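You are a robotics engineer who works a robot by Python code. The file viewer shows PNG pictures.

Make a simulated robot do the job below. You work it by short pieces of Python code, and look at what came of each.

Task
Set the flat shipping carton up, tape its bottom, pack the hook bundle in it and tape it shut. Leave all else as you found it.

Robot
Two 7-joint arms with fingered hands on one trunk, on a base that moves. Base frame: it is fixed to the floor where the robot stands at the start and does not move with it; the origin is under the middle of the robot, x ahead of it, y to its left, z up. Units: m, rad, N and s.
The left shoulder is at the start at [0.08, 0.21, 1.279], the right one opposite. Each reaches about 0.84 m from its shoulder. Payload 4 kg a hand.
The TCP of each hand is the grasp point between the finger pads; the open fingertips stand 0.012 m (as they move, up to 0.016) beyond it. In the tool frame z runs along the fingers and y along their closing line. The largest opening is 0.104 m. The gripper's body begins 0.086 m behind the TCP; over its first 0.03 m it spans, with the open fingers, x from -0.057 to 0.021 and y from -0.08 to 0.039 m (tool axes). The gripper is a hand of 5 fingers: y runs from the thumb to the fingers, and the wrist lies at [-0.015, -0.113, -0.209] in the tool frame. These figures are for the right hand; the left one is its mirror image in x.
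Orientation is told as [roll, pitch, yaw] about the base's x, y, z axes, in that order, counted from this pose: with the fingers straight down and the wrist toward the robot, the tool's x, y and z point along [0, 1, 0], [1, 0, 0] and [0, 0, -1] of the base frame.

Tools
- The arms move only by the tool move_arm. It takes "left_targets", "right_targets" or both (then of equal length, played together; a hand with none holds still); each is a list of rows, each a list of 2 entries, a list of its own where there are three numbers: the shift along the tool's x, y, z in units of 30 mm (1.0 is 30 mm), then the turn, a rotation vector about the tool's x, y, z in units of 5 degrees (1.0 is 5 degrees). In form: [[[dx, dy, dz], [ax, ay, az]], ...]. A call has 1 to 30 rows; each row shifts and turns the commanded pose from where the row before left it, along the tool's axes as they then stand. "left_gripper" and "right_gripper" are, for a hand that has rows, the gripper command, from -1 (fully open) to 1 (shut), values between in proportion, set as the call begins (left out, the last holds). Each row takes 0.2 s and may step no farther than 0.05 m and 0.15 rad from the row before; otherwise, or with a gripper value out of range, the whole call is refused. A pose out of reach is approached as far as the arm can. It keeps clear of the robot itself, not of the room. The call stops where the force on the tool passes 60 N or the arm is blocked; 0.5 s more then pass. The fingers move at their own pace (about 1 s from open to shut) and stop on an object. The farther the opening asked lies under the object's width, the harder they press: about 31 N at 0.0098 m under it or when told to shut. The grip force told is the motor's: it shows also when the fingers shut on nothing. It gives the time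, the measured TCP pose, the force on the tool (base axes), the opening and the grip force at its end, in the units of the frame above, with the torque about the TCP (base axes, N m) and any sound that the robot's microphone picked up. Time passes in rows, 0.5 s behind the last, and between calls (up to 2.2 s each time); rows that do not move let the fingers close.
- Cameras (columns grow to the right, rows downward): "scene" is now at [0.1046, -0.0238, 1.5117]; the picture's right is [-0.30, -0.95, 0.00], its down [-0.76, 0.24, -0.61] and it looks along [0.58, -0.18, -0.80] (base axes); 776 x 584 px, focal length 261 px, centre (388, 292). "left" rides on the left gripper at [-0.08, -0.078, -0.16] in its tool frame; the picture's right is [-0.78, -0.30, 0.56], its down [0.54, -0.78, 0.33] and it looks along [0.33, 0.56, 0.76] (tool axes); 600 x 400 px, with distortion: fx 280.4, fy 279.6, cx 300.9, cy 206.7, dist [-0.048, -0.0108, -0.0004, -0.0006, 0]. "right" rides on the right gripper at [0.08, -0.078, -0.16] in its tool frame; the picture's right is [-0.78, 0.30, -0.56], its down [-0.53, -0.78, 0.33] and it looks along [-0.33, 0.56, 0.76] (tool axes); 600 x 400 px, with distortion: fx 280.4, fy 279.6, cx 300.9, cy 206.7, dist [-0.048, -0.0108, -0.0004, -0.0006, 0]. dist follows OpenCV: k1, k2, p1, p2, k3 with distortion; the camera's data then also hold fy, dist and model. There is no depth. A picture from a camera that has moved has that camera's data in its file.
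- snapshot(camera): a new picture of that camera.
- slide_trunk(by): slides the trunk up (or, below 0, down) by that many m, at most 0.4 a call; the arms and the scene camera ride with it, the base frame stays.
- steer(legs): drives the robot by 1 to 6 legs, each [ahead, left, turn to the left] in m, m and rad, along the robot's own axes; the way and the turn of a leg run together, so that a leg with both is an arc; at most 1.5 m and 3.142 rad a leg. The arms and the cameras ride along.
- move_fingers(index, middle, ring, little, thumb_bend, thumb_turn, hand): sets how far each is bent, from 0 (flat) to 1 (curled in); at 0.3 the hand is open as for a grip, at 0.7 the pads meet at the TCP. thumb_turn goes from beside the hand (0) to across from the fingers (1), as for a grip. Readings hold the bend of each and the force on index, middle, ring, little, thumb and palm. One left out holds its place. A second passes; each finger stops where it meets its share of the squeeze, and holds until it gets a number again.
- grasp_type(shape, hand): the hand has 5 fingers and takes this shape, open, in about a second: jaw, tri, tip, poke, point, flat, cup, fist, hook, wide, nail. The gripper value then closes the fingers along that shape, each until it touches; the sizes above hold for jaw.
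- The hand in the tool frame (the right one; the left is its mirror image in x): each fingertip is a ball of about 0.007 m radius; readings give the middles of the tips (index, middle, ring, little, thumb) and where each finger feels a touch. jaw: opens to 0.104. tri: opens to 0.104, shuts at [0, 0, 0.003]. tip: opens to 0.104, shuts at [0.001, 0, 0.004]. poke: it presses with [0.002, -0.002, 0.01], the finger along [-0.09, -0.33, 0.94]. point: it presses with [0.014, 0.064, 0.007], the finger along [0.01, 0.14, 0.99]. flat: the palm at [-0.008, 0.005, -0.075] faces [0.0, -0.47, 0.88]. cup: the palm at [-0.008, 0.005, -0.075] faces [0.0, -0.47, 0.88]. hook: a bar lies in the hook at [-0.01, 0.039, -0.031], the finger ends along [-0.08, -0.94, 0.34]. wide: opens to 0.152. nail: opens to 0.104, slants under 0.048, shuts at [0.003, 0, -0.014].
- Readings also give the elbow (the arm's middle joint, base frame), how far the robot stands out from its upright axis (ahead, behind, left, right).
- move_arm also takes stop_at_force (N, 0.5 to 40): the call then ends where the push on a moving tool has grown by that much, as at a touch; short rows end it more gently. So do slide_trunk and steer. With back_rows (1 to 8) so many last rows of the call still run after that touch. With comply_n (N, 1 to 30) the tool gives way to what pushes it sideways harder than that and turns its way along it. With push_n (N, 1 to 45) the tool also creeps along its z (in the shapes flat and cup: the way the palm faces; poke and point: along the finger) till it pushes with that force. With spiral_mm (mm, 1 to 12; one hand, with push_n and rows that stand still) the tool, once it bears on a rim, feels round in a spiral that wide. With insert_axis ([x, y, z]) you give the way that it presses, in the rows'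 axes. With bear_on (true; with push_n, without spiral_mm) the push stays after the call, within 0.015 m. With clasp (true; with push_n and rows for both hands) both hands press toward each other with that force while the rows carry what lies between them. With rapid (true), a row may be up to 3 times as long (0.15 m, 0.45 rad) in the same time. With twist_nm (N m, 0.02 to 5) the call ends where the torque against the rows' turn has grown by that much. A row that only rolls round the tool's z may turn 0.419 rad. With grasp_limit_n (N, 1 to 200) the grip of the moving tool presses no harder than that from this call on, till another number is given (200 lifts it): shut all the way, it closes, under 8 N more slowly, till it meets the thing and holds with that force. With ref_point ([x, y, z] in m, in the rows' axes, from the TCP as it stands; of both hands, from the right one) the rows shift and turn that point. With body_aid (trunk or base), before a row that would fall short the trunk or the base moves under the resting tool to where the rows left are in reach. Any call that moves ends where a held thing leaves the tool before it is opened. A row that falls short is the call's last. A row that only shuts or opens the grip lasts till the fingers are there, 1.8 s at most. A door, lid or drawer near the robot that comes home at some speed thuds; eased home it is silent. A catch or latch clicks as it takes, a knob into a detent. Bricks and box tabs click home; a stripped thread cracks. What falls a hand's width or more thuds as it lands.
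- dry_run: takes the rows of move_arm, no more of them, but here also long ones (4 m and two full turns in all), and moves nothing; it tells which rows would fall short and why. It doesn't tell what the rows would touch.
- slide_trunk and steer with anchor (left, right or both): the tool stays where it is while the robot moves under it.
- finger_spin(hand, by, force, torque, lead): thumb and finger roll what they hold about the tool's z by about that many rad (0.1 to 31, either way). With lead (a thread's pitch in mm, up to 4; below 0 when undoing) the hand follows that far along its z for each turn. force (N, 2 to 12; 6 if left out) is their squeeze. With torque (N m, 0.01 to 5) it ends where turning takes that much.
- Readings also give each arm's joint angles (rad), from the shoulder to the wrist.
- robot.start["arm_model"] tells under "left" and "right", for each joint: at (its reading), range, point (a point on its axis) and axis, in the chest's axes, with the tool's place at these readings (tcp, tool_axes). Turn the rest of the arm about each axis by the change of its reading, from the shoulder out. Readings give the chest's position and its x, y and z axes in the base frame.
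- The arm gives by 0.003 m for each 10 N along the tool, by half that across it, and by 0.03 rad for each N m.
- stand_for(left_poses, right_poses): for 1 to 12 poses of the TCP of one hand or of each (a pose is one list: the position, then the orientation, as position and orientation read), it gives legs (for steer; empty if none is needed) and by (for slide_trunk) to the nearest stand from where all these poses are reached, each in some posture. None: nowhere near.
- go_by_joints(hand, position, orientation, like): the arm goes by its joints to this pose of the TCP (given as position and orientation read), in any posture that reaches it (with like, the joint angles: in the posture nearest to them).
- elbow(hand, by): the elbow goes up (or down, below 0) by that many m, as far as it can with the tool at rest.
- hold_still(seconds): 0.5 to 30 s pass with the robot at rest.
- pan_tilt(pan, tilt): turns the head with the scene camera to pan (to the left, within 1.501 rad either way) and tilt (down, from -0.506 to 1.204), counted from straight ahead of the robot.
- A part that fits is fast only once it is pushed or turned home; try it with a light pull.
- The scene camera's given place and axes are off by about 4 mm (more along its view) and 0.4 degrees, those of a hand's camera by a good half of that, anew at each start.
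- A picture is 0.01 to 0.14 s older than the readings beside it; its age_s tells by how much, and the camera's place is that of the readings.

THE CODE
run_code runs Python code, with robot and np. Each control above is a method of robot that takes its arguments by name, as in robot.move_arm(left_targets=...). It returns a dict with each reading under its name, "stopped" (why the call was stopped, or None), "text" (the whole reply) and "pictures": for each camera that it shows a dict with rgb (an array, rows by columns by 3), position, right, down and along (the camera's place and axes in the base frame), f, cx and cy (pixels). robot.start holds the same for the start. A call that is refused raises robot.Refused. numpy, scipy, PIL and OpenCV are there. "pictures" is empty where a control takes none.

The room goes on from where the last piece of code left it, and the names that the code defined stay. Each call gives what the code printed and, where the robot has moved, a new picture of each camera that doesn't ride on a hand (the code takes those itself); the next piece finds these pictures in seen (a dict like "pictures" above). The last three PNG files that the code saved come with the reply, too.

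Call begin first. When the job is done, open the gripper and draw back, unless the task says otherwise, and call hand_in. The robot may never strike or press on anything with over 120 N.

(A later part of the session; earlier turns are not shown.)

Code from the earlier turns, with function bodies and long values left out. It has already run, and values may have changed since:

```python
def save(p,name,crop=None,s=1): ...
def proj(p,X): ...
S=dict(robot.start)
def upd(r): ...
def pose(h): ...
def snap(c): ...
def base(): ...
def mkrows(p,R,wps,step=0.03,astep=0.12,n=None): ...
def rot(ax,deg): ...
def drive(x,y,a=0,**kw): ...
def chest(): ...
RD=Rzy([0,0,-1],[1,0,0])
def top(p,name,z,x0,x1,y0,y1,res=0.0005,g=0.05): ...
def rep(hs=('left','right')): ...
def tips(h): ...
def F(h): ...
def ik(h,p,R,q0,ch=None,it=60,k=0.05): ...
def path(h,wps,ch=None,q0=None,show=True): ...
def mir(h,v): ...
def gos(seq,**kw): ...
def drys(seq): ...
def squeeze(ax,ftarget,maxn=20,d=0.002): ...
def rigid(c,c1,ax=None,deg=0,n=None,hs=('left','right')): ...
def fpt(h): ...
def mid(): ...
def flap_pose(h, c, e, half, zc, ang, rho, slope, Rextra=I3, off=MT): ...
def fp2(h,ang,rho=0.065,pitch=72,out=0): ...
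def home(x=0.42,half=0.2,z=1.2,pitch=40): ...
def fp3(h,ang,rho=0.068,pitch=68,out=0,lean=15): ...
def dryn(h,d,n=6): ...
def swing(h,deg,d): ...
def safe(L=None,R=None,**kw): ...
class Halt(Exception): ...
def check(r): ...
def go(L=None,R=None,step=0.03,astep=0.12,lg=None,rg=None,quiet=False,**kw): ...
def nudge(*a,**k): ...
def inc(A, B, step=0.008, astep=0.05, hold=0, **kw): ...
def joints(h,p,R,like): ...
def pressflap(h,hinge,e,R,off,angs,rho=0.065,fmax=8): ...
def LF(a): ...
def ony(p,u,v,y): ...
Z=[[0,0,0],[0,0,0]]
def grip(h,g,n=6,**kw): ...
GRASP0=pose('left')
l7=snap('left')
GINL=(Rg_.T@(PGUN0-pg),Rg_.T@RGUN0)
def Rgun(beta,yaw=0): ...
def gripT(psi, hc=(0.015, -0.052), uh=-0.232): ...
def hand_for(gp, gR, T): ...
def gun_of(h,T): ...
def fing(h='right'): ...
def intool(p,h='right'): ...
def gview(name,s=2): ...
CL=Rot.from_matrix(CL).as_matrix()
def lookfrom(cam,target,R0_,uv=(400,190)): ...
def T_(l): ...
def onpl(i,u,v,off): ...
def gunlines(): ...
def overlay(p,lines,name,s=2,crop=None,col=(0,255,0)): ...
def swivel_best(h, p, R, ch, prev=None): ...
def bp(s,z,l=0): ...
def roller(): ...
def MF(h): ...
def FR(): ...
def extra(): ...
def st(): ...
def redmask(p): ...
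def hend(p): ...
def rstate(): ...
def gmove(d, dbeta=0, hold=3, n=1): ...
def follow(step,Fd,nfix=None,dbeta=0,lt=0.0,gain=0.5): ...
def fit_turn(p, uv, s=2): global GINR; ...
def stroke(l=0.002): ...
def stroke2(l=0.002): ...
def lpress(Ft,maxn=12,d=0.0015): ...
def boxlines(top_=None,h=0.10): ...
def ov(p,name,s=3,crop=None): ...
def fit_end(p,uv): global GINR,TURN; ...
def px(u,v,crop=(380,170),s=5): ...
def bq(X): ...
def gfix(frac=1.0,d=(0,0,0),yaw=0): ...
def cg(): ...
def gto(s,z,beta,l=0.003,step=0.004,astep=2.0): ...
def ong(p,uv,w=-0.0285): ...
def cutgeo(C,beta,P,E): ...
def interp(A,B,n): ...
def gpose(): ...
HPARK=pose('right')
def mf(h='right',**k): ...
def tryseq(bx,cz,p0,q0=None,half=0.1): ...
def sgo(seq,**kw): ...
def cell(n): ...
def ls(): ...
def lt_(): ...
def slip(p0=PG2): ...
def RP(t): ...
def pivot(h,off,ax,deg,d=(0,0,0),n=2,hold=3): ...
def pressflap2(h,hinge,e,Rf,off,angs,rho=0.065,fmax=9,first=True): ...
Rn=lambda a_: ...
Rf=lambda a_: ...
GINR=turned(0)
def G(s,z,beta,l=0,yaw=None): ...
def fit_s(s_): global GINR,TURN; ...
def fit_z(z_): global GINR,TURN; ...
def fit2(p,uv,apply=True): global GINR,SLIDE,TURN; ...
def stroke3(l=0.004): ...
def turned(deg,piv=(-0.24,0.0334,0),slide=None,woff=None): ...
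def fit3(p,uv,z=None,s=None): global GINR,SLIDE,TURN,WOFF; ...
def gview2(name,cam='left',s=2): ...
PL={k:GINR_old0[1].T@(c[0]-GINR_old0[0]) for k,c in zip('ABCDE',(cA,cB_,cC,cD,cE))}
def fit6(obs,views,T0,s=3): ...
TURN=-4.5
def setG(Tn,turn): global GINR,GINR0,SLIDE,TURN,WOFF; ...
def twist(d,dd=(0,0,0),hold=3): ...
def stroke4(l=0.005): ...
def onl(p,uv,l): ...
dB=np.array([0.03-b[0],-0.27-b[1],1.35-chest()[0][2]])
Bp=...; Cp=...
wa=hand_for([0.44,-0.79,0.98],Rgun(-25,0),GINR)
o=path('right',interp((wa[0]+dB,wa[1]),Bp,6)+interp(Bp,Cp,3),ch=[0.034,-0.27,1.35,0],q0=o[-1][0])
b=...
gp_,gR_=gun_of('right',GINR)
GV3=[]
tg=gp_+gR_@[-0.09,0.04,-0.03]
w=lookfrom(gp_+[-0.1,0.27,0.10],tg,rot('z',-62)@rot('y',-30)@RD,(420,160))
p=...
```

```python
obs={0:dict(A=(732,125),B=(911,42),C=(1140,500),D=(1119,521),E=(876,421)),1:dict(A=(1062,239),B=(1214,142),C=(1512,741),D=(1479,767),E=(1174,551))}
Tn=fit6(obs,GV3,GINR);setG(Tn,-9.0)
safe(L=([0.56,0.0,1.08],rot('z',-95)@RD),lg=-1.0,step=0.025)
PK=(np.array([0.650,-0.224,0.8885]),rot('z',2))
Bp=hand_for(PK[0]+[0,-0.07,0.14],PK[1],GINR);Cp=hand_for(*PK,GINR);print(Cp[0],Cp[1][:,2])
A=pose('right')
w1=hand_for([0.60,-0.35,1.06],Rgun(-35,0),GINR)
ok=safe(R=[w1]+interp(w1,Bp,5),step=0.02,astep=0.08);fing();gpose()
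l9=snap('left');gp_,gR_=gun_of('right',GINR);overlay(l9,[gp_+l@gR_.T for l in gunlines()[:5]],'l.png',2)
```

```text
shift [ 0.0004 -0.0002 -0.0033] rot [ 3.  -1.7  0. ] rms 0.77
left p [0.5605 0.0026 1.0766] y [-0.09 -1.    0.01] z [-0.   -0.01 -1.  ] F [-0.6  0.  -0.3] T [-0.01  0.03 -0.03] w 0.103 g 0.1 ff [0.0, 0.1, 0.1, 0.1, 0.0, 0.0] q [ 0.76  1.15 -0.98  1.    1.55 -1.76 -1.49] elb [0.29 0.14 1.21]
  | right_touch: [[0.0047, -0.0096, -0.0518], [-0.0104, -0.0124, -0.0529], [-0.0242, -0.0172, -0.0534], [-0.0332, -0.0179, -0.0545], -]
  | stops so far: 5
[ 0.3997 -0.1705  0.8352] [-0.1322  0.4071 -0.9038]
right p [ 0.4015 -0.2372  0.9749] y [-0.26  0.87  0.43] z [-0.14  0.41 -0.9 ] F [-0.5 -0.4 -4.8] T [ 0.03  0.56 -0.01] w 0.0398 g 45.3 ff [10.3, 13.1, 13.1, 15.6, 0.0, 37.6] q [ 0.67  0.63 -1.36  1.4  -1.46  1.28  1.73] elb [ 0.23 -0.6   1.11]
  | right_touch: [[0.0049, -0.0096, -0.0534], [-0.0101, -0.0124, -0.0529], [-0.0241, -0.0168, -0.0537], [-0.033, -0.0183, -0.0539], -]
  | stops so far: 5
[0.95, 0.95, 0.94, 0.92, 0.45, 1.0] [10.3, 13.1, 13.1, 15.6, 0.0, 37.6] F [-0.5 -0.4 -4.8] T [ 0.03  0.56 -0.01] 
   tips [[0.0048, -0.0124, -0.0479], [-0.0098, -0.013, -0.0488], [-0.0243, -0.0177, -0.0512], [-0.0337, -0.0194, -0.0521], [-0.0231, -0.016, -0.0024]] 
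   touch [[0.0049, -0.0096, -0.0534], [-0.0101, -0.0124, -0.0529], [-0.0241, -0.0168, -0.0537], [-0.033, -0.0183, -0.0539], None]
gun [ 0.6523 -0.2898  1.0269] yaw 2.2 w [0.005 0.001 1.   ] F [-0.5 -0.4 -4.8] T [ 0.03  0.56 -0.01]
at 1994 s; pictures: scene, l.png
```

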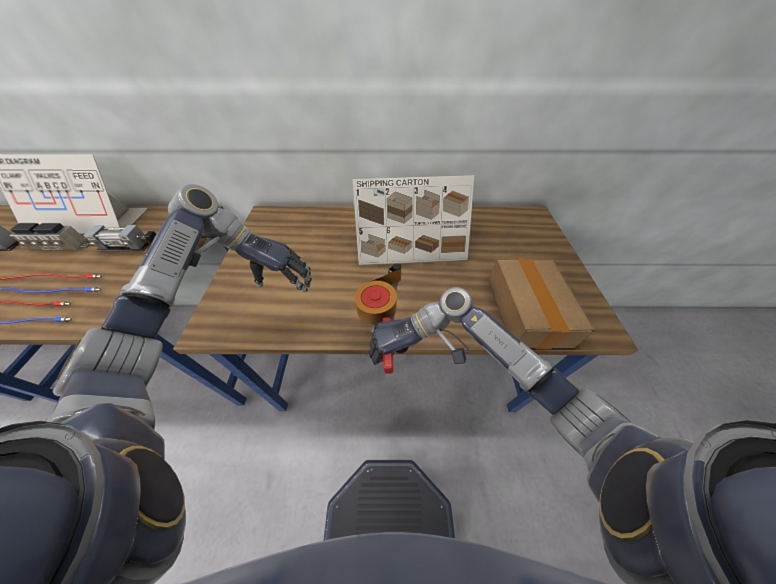

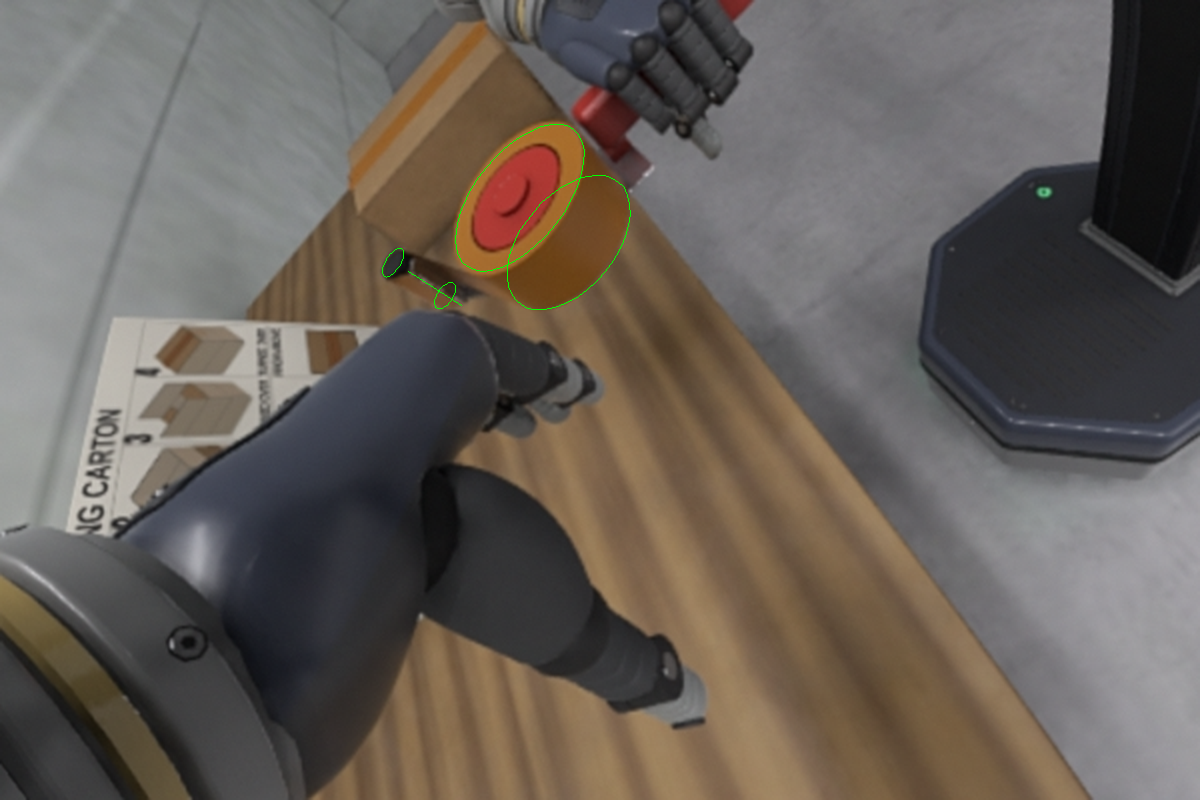

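```python
PK=(np.array([0.654,-0.224,0.8885]),rot('z',2))
safe(R=[hand_for(PK[0]+[0,0,0.03],PK[1],GINR)],step=0.015,quiet=True)
go(R=[hand_for(PK[0]+[0,0,0.012],PK[1],GINR)],step=0.004,quiet=True);gpose()
for i in range(16):
    nudge(dr=[0,0,-0.0015],hold=3);gpose()
    if MF('right')[2]>-0.8: break
rep('right')
l9=snap('left');gp_,gR_=gun_of('right',GINR);overlay(l9,[gp_+l@gR_.T for l in gunlines()[:5]],'l.png',4,(220,20,480,260))
```

```text
gun [ 0.6527 -0.2263  0.8998] yaw 1.9 w [ 0.003 -0.002  1.   ] F [ 0.1  0.2 -3.5] T [ 0.01  0.54 -0.04]
gun [ 0.6539 -0.2248  0.8984] yaw 1.9 w [ 0.002 -0.002  1.   ] F [-0.   0.3 -4.1] T [-0.02  0.58  0.01]
gun [ 0.6537 -0.2254  0.8964] yaw 1.9 w [ 0.002 -0.002  1.   ] F [ 0.  -0.3 -4.1] T [0.02 0.5  0.04]
gun [ 0.6542 -0.2251  0.8945] yaw 1.9 w [ 0.002 -0.002  1.   ] F [-0.1  0.  -4. ] T [0.01 0.54 0.03]
gun [ 0.6521 -0.2255  0.8931] yaw 1.9 w [ 0.002 -0.002  1.   ] F [ 0.1  0.1 -4. ] T [-0.    0.52  0.03]
gun [ 0.6535 -0.224   0.8913] yaw 1.9 w [ 0.002 -0.002  1.   ] F [-0.   0.  -4.1] T [0.03 0.55 0.01]
gun [ 0.6537 -0.2247  0.8901] yaw 1.9 w [ 0.002 -0.002  1.   ] F [-0.2 -0.2 -4.1] T [-0.    0.57 -0.01]
gun [ 0.6544 -0.2243  0.8892] yaw 1.9 w [-0.001 -0.     1.   ] F [ 0.1 -0.5 -3.4] T [ 0.    0.34 -0.02]
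gun [ 0.6522 -0.224   0.8887] yaw 1.9 w [-0.003  0.     1.   ] F [ 0.1 -0.3 -3.2] T [-0.06  0.31 -0.01]
gun [ 0.6538 -0.2245  0.8889] yaw 2.0 w [-0.004  0.003  1.   ] F [-0.1  0.1 -1.7] T [-0.04 -0.02 -0.01]
gun [ 0.6531 -0.2221  0.8878] yaw 1.9 w [-0.008  0.001  1.   ] F [-0.7  0.1 -1.2] T [-0.01 -0.03 -0.02]
gun [ 0.6546 -0.2236  0.8869] yaw 2.0 w [-0.009  0.001  1.   ] F [-0.8 -0.6 -0.4] T [ 0.06 -0.16 -0.04]
right p [ 0.4048 -0.1701  0.8314] y [-0.26  0.87  0.43] z [-0.12  0.41 -0.91] F [-0.9  0.3 -0.9] T [ 0.06 -0.16 -0.04] w 0.0394 g 44.5 ff [10.5, 13.4, 12.1, 12.8, 0.0, 40.1] q [ 0.2   0.57 -1.22  0.81 -1.29  1.05  1.28] elb [ 0.26 -0.53  1.1 ]
  | left_mean force: [-0.41, 0.36, -0.25]
  | right_mean force: [-0.96, -0.32, -0.42]
  | right_touch: [[0.0051, -0.0101, -0.0516], [-0.0104, -0.012, -0.0532], [-0.0252, -0.0161, -0.054], [-0.0331, -0.0179, -0.0543], -]
  | stops so far: 5
at 2007 s; pictures: scene, l.png
```

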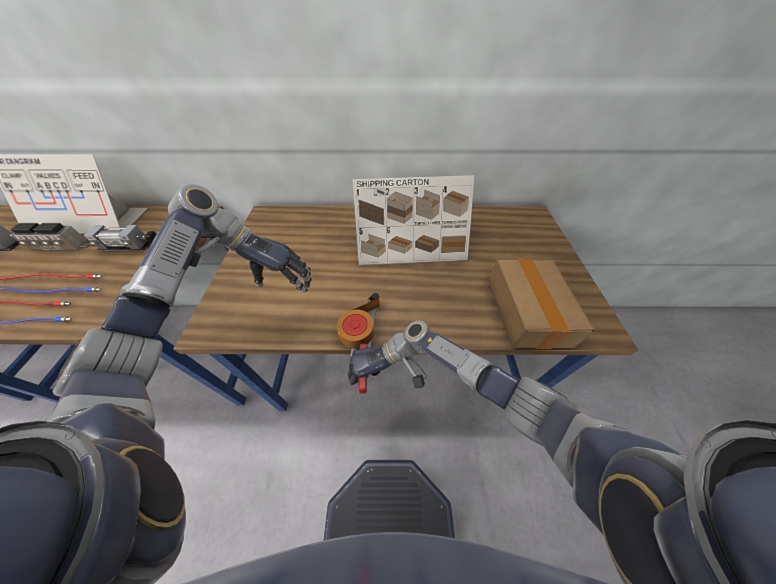

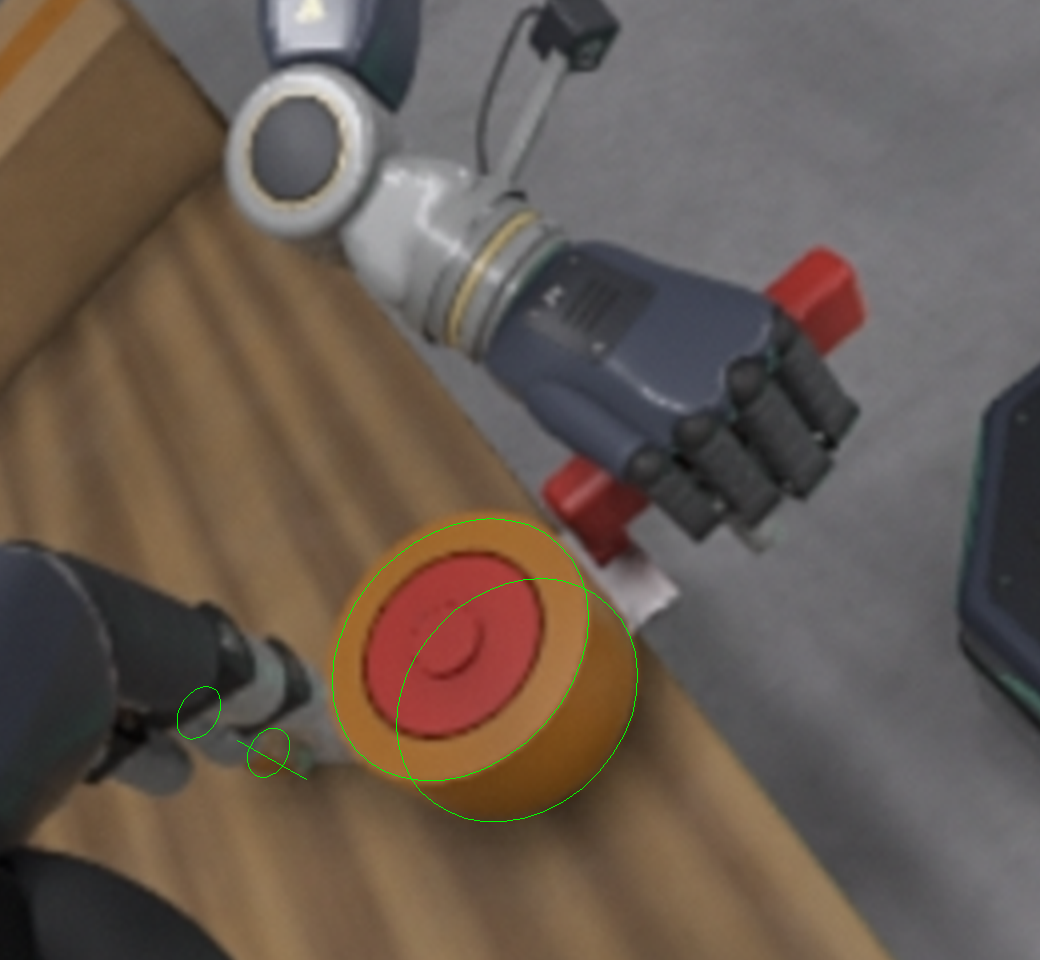

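```python
mf(thumb_bend=0.3)
for b_ in(0.88,0.8,0.7,0.5,0.3): mf(index=b_,middle=b_,ring=b_,little=b_)
mf(thumb_bend=0.45);mf(thumb_bend=0.25)
fing()
l9=snap('left');overlay(l9,[gp_+l@gR_.T for l in gunlines()[:5]],'l.png',4,(220,20,480,260))
save(snap('right'),'r.png',s=1.5)
```

```text
[0.95, 0.95, 0.94, 0.92, 0.35, 1.0] [10.6, 13.5, 11.9, 12.8, 0.0, 40.1] [-1.2 -0.3  0. ] None ['stops so far: 5']
[0.88, 0.88, 0.88, 0.89, 0.34, 1.0] [1.0, 0.1, 0.0, 0.1, 0.1, 1.8] [-1.4  0.3  2. ] None ['stops so far: 5']
[0.78, 0.8, 0.8, 0.8, 0.3, 1.0] [0.2, 0.0, 0.1, 0.0, 0.0, 4.5] [-1.1  0.9  4.3] None ['stops so far: 5']
[0.71, 0.7, 0.7, 0.7, 0.34, 1.0] [0.4, 0.0, 0.1, 0.1, 0.0, 4.1] [-0.9 -0.   3.9] None ['stops so far: 5']
[0.51, 0.5, 0.5, 0.5, 0.35, 1.0] [0.1, 0.0, 0.0, 0.1, 0.1, 4.0] [-1.1  0.3  3.8] None ['stops so far: 5']
[0.35, 0.3, 0.3, 0.33, 0.34, 1.0] [0.1, 0.1, 0.0, 0.1, 0.1, 4.0] [-1.1 -0.5  4.1] None ['stops so far: 5']
[0.3, 0.3, 0.3, 0.33, 0.4, 1.0] [0.0, 0.0, 0.0, 0.0, 0.0, 4.0] [-0.1 -0.7  4.3] None ['stops so far: 5']
[0.3, 0.3, 0.3, 0.33, 0.29, 1.0] [0.0, 0.0, 0.1, 0.0, 0.0, 4.0] [-0.7  0.2  3.8] None ['stops so far: 5']
[0.3, 0.3, 0.3, 0.33, 0.29, 1.0] [0.0, 0.0, 0.1, 0.0, 0.0, 4.0] F [-0.7  0.2  3.8] T [-0.09 -0.25  0.  ] 
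   tips [[0.0065, 0.0589, 0.003], [-0.011, 0.0585, 0.0036], [-0.0269, 0.0602, -0.0012], [-0.0419, 0.0543, -0.0176], [-0.0342, -0.0558, -0.007]] 
   touch [[0.0115, 0.0202, -0.0725], None, None, None, None]
at 2016 s; pictures: scene, l.png, r.png
```

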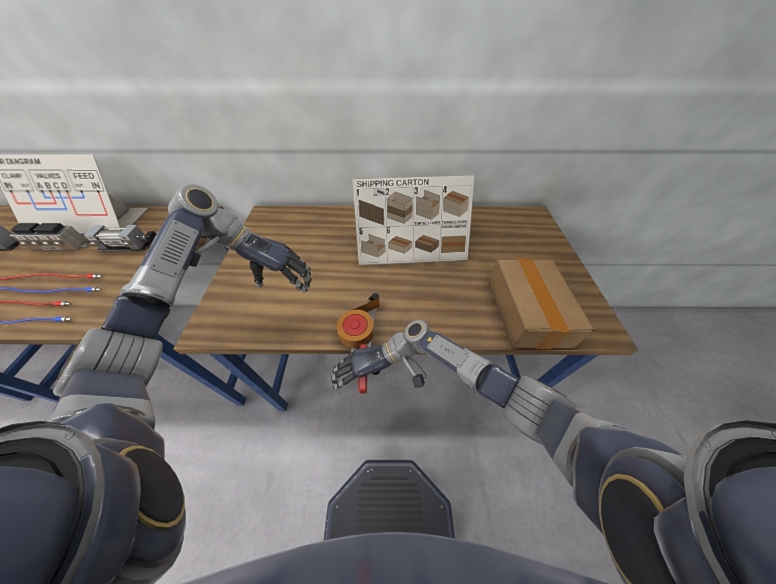

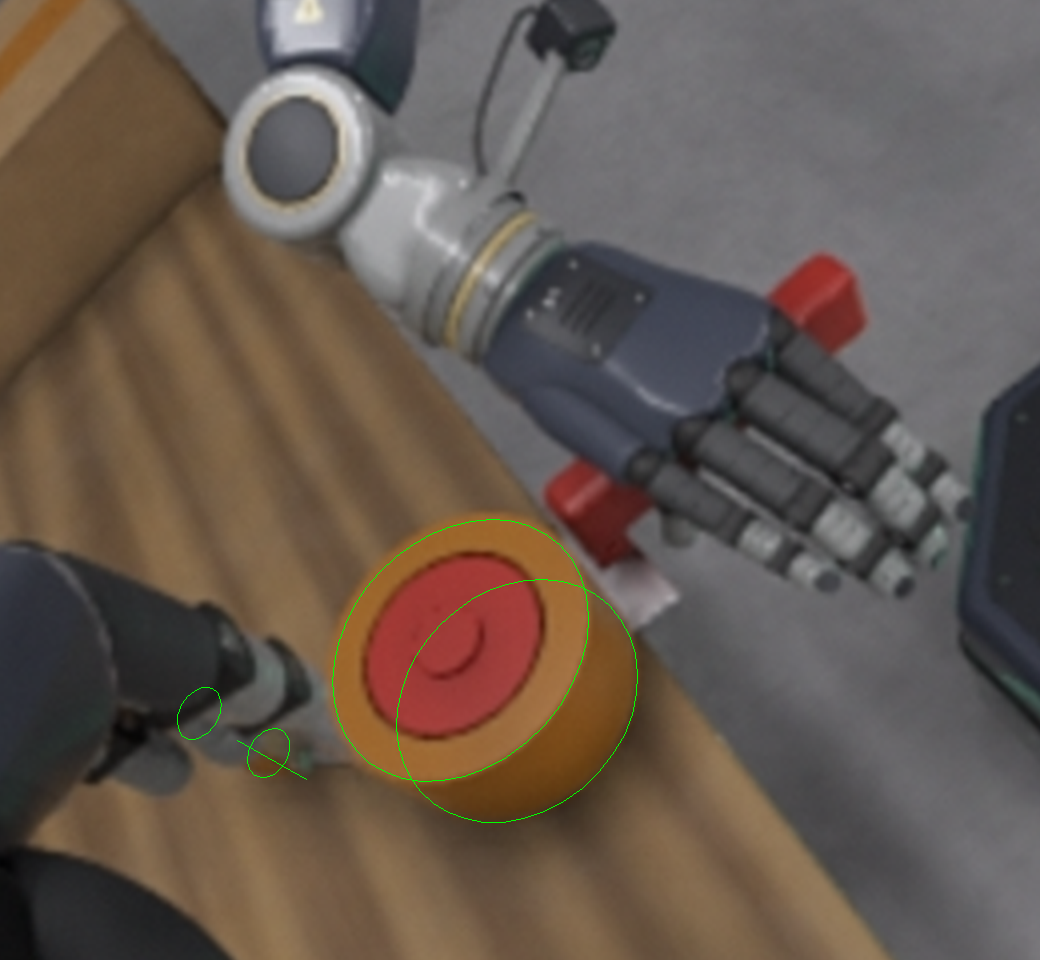

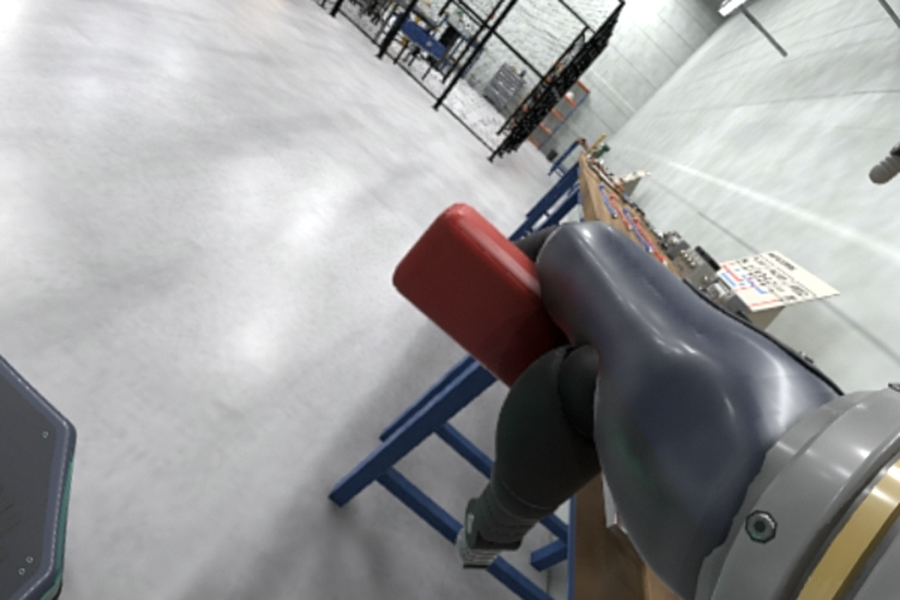

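```python
for i in range(4):
    nudge(dr=[0,-0.0005,0.002],hold=2);print(S['right_finger forces'],MF('right').round(1))
for i in range(8):
    nudge(dr=[-0.001,-0.005,0.008],n=2,hold=1);print(S['right_finger forces'],F('right').round(1))
    if sum(S['right_finger forces'])>1.0: raise Halt('touch')
p,R=pose('right')
go(R=[(p+[0,-0.02,0.07],R),(p+[-0.0,-0.12,0.19],R)],step=0.015)
ps=snap('scene');top(ps,'a.png',0.8885+0.025,0.33,0.72,-0.34,-0.02,res=0.0004)
l9=snap('left');overlay(l9,[gp_+l@gR_.T for l in gunlines()],'l.png',4,(220,20,480,260))
```

```text
[0.0, 0.0, 0.0, 0.1, 0.0, 1.5] [0.3 0.2 1.3]
[0.0, 0.0, 0.0, 0.1, 0.1, 0.0] [-0.1  0.2  0.4]
[0.0, 0.1, 0.0, 0.0, 0.0, 0.0] [ 0.   0.1 -0.2]
[0.1, 0.0, 0.0, 0.0, 0.0, 0.0] [ 0.1 -0.2 -0.3]
[0.1, 0.0, 0.1, 0.0, 0.1, 0.0] [-0.3  0.5  0.1]
[0.0, 0.0, 0.0, 0.0, 0.0, 0.1] [-0.2  0.9 -0.4]
[0.0, 0.0, 0.0, 0.0, 0.1, 0.0] [0.1 0.8 0.3]
[0.0, 0.1, 0.1, 0.1, 0.0, 0.0] [ 0.3 -0.  -0.3]
[0.0, 0.0, 0.0, 0.0, 0.0, 0.0] [ 1.3  0.3 -1.2]
[0.0, 0.0, 0.0, 0.1, 0.0, 0.0] [ 0.   0.7 -0.2]
[0.0, 0.0, 0.0, 0.0, 0.1, 0.0] [-0.2  0.4  1.1]
[0.1, 0.1, 0.0, 0.0, 0.1, 0.0] [-0.3  1.2 -0.1]
right p [ 0.3945 -0.3336  1.0928] y [-0.26  0.87  0.43] z [-0.13  0.4  -0.9 ] F [-0.5 -0.2  1.2] T [0.02 0.01 0.02] w 0.1072 g 0.1 ff [0.1, 0.0, 0.1, 0.0, 0.0, 0.0] q [ 0.93  0.79 -1.25  1.68 -1.31  1.55  1.94] elb [ 0.22 -0.66  1.13]
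  | stops so far: 5
at 2029 s; pictures: scene, a.png, l.png
```

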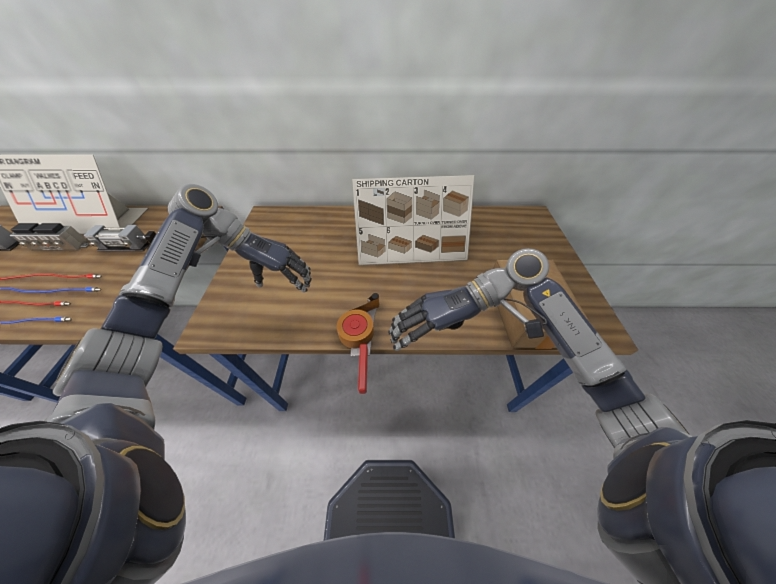

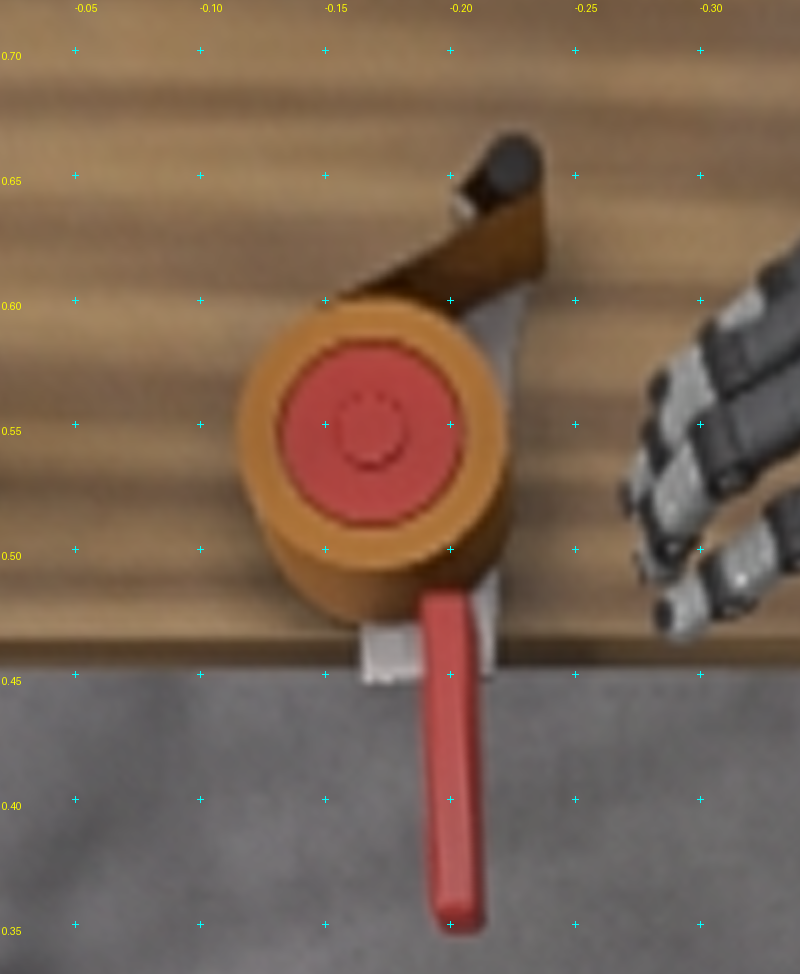

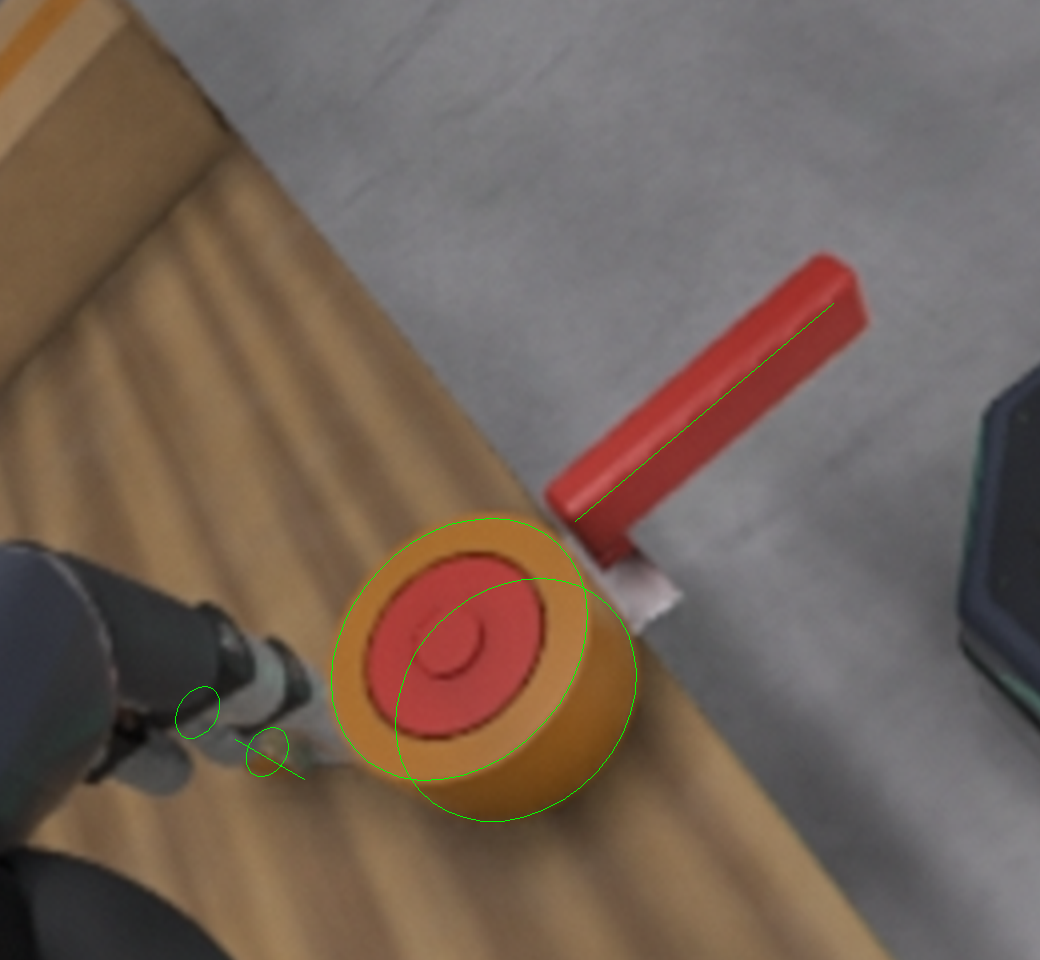

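```python
gp=np.array([0.6545,-0.2240,0.8885]);gR=rot('z',2.0)
p,R=pose('right');safe(R=[(np.array([0.40,-0.42,1.2]),R)],quiet=True)
upd(robot.grasp_type(shape='flat',hand='right'));upd(robot.grasp_type(shape='jaw',hand='right'))
Rr=rot('z',50)@rot('y',-10)@RD;pr=np.array([0.40,-0.50,1.19])
q,e,P=ik('right',pr,Rr,[0.9,0.7,-0.9,1.6,1.2,-1.6,-1.1]);print(q.round(2),e)
joints('right',pr,Rr,q)
upd(robot.grasp_type(shape='wide',hand='left'))
HL=hand_for(gp,gR,GINL);print(HL[0],GRASP0[0],(GRASP0[1].T@(np.array([1.0546,0.144,0.8885])-GRASP0[0])).round(4))
safe(L=[(HL[0]+[0,0.03,0.14],HL[1]),(HL[0]+[0,0,0.075],HL[1])],step=0.02,astep=0.08)
print(tips('left').round(3))
l9=snap('left');overlay(l9,[gp+l@gR.T for l in gunlines()[:5]],'l.png',2)
```

```text
[ 1.48  0.99 -1.04  2.14  1.61 -1.53 -0.37] 2.435541875787129e-16
right p [ 0.4001 -0.5008  1.1911] y [0.63 0.76 0.17] z [ 0.11  0.13 -0.99] F [ 0.3 -0.2  0.7] T [-0.01 -0.02  0.01] w 0.0992 g 0.0 ff [0.0, 0.0, 0.0, 0.1, 0.0, 0.0] q [ 1.54  1.08 -1.12  2.15  1.67 -1.43 -0.36] elb [ 0.11 -0.74  1.2 ]
  | stops so far: 5
[ 0.5463 -0.1662  0.8899] [1.0535 0.145  0.8899] [0.0008 0.001  0.0016]
left p [ 0.5466 -0.1647  0.9635] y [-0.08 -1.   -0.01] z [ 0.18 -0.01 -0.98] F [-0.3 -0.1 -1. ] T [-0.01  0.04  0.  ] w 0.1514 g 0.0 ff [0.0, 0.1, 0.1, 0.0, 0.1, 0.1] q [ 0.65  0.8  -1.14  1.28  1.28 -1.31 -1.35] elb [0.26 0.08 1.13]
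  | stops so far: 5
[[ 0.532 -0.245  0.976]
 [ 0.549 -0.248  0.977]
 [ 0.564 -0.25   0.985]
 [ 0.579 -0.243  1.005]
 [ 0.55  -0.082  0.979]]
at 2043 s; pictures: scene, l.png
```

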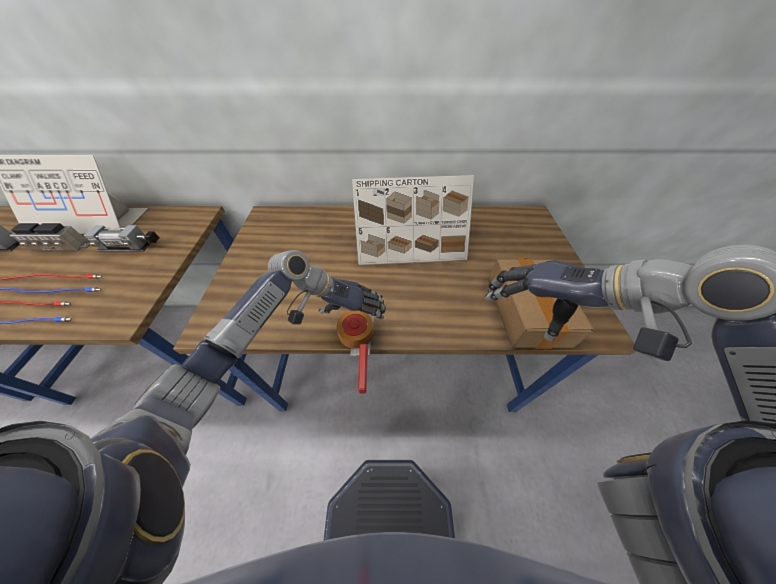

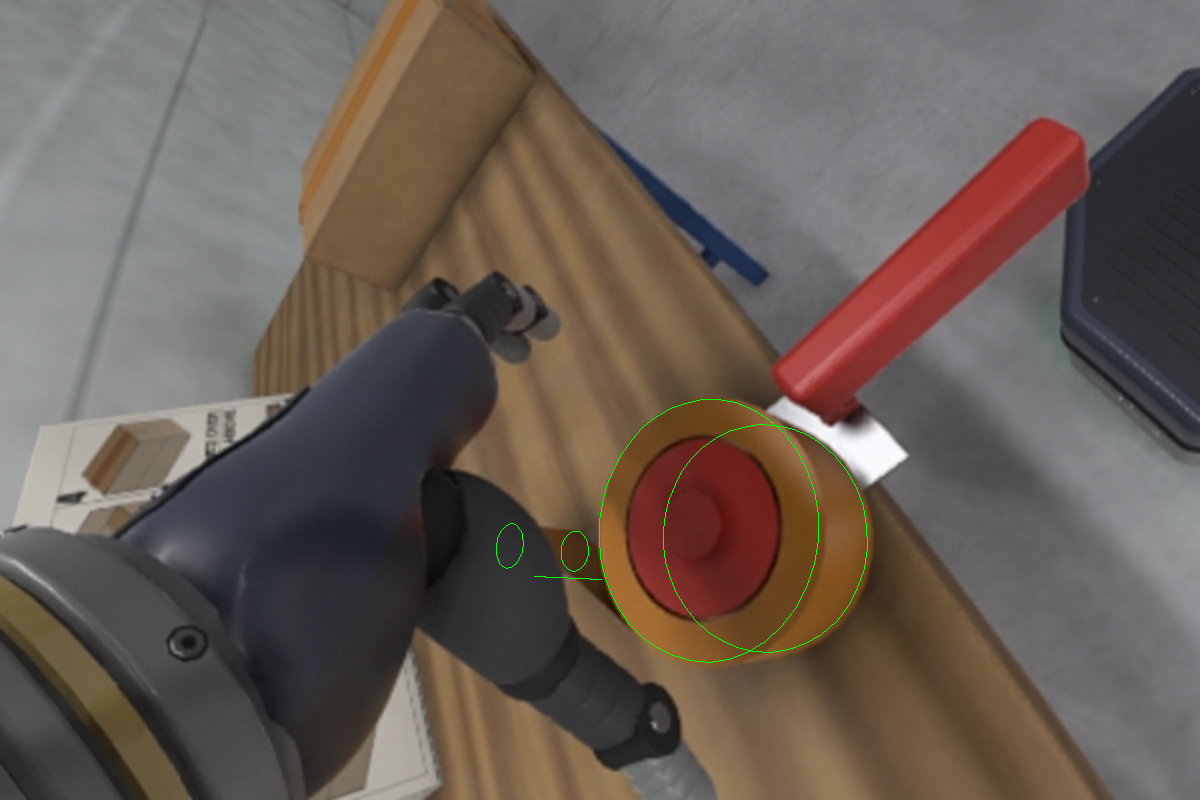

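```python
r=safe(L=[(HL[0]+[0,0,-0.001],HL[1])],step=0.008,stop_at_force=6)
if r and not r['stopped']:
    grip('left',1,8,grasp_limit_n=22)
    print(tips('left').round(3))
    GRASP1=pose('left');GINL1=(GRASP1[1].T@(gp-GRASP1[0]),GRASP1[1].T@gR)
    nudge(dl=[0,0,0.03],n=8,hold=3);rep('left')
    l9=snap('left');g1,R1=gun_of('left',GINL1);overlay(l9,[g1+l@R1.T for l in gunlines()],'l.png',2)
```

```text
left p [ 0.5471 -0.1687  0.889 ] y [-0.08 -1.    0.  ] z [ 0.17 -0.02 -0.98] F [ 0.7  0.3 -0.1] T [-0.02 -0.01 -0.03] w 0.1514 g 0.0 ff [0.0, 0.1, 0.1, 0.0, 0.1, 0.0] q [ 0.6   0.71 -1.16  1.1   1.27 -1.18 -1.52] elb [0.25 0.06 1.12]
  | stops so far: 5
left p [ 0.5464 -0.1651  0.8912] y [-0.07 -1.   -0.  ] z [ 0.18 -0.01 -0.98] F [-0.5  0.2  5.2] T [ 0.2  -0.04  0.03] w 0.1265 g 19.4 ff [15.6, 5.3, 0.1, 0.0, 22.0, 0.0] q [ 0.6   0.72 -1.16  1.1   1.27 -1.18 -1.51] elb [0.26 0.06 1.12]
  | left_mean force: [0.03, 0.11, 1.86]
  | left_touch: [[-0.0077, 0.0481, -0.0242], [0.0093, 0.0488, 0.0039], -, -, [-0.0004, -0.0553, -0.0219]]
  | right_mean force: [-0.12, 0.03, 0.05]
  | stops so far: 5
[[ 0.535 -0.224  0.888]
 [ 0.554 -0.22   0.889]
 [ 0.571 -0.22   0.896]
 [ 0.582 -0.221  0.915]
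 [ 0.55  -0.084  0.904]]
left p [ 0.5464 -0.1693  0.9243] y [-0.07 -1.   -0.01] z [ 0.18 -0.01 -0.98] F [ 0.1 -2.4  5.3] T [ 0.28 -0.04 -0.01] w 0.0683 g 22.5 ff [8.0, 8.6, 1.8, 0.0, 16.9, 0.1] q [ 0.62  0.74 -1.15  1.19  1.26 -1.23 -1.43] elb [0.26 0.07 1.12]
  | left_mean force: [-0.7, -2.16, 4.4]
  | left_touch: [[-0.0051, 0.0263, 0.0051], [0.0095, 0.0248, 0.0048], [0.0235, 0.0209, 0.0035], -, [0.0006, -0.0422, 0.006]]
  | right_mean force: [-0.05, 0.08, 0.02]
  | stops so far: 5
at 2052 s; pictures: scene, l.png
```

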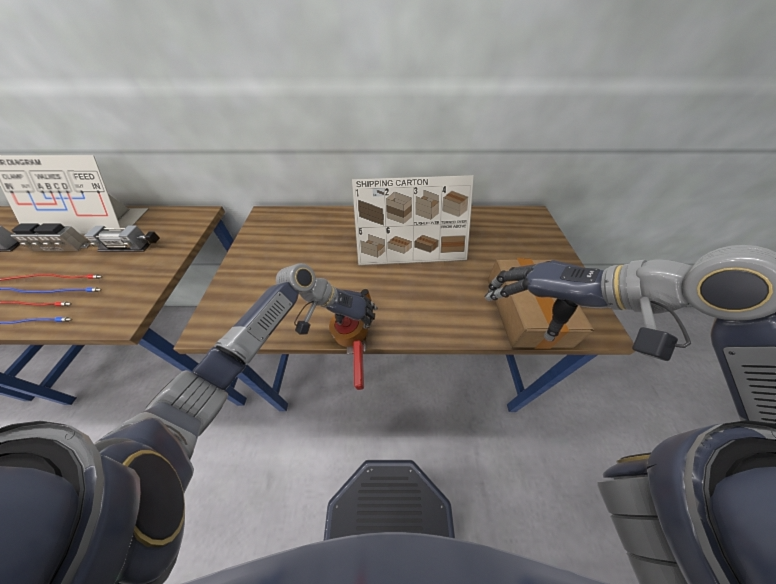

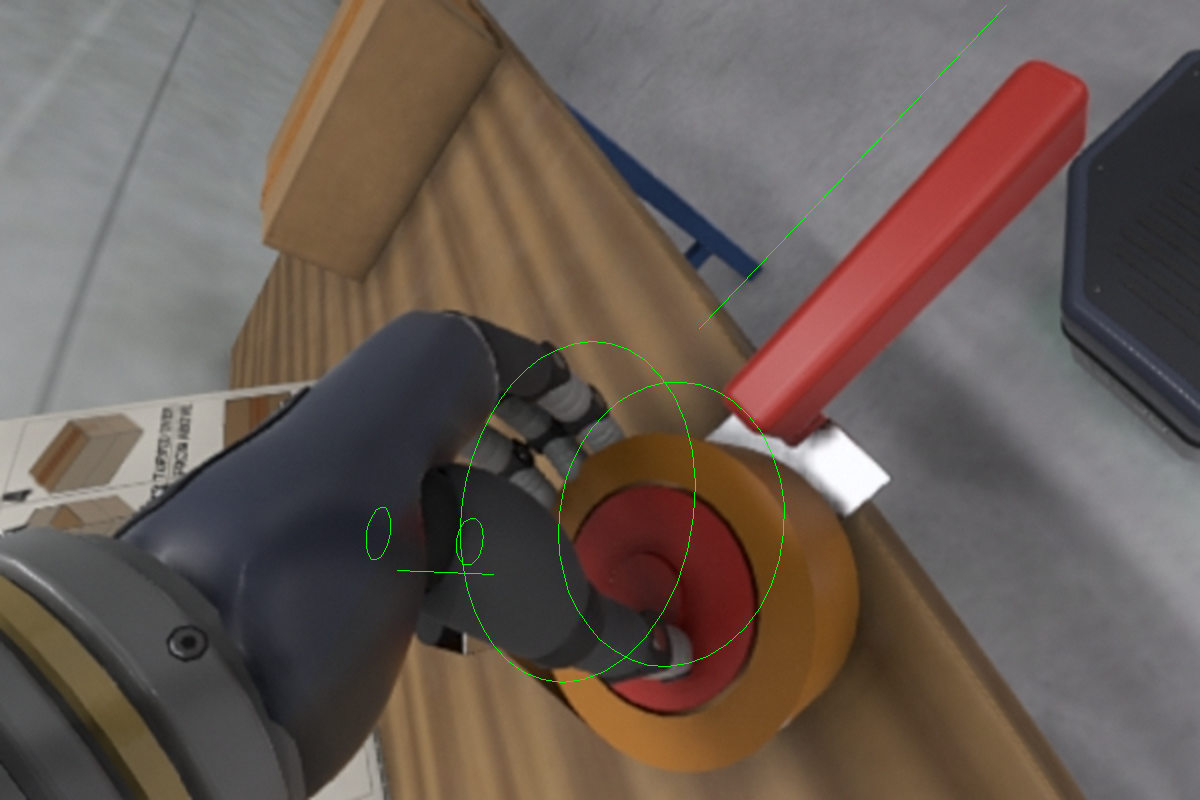

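```python
r=upd(robot.move_arm(left_targets=mkrows(*pose('left'),[(pose('left')[0]+[0,0,0.004],pose('left')[1])],n=[2])+[Z]*6,left_gripper=-1));rep('left')
nudge(dl=[0,0,0.04],n=5,hold=2)
l10=snap('left');overlay(l10,[gp+l@gR.T for l in gunlines()],'l.png',2)
pg=np.array(l7['position']);Rc_=np.stack([l7['right'],l7['down'],l7['along']],1)
Rt=Rc_@CL.T;pt=pg-Rt@np.array([-0.08,-0.078,-0.16]);g1,R1=pt+Rt@GINL[0],Rt@GINL[1]
overlay(l7,[g1+l@R1.T for l in gunlines()],'a.png',2)
ps=snap('scene');top(ps,'b.png',0.8885+0.025,0.33,0.72,-0.34,-0.02,res=0.0005)
```

```text
left p [ 0.5467 -0.1681  0.9241] y [-0.08 -1.    0.  ] z [ 0.17 -0.02 -0.98] F [ 0.6  1.3 -0.4] T [0.01 0.01 0.  ] w 0.1515 g 0.2 ff [0.0, 0.1, 0.0, 0.0, 0.0, 0.1] q [ 0.63  0.75 -1.17  1.19  1.28 -1.23 -1.44] elb [0.26 0.07 1.12]
  | left_mean force: [-0.24, -0.18, 0.23]
  | right_mean force: [0.03, -0.18, 0.09]
  | stops so far: 5
at 2055 s; pictures: scene, l.png, a.png, b.png
```

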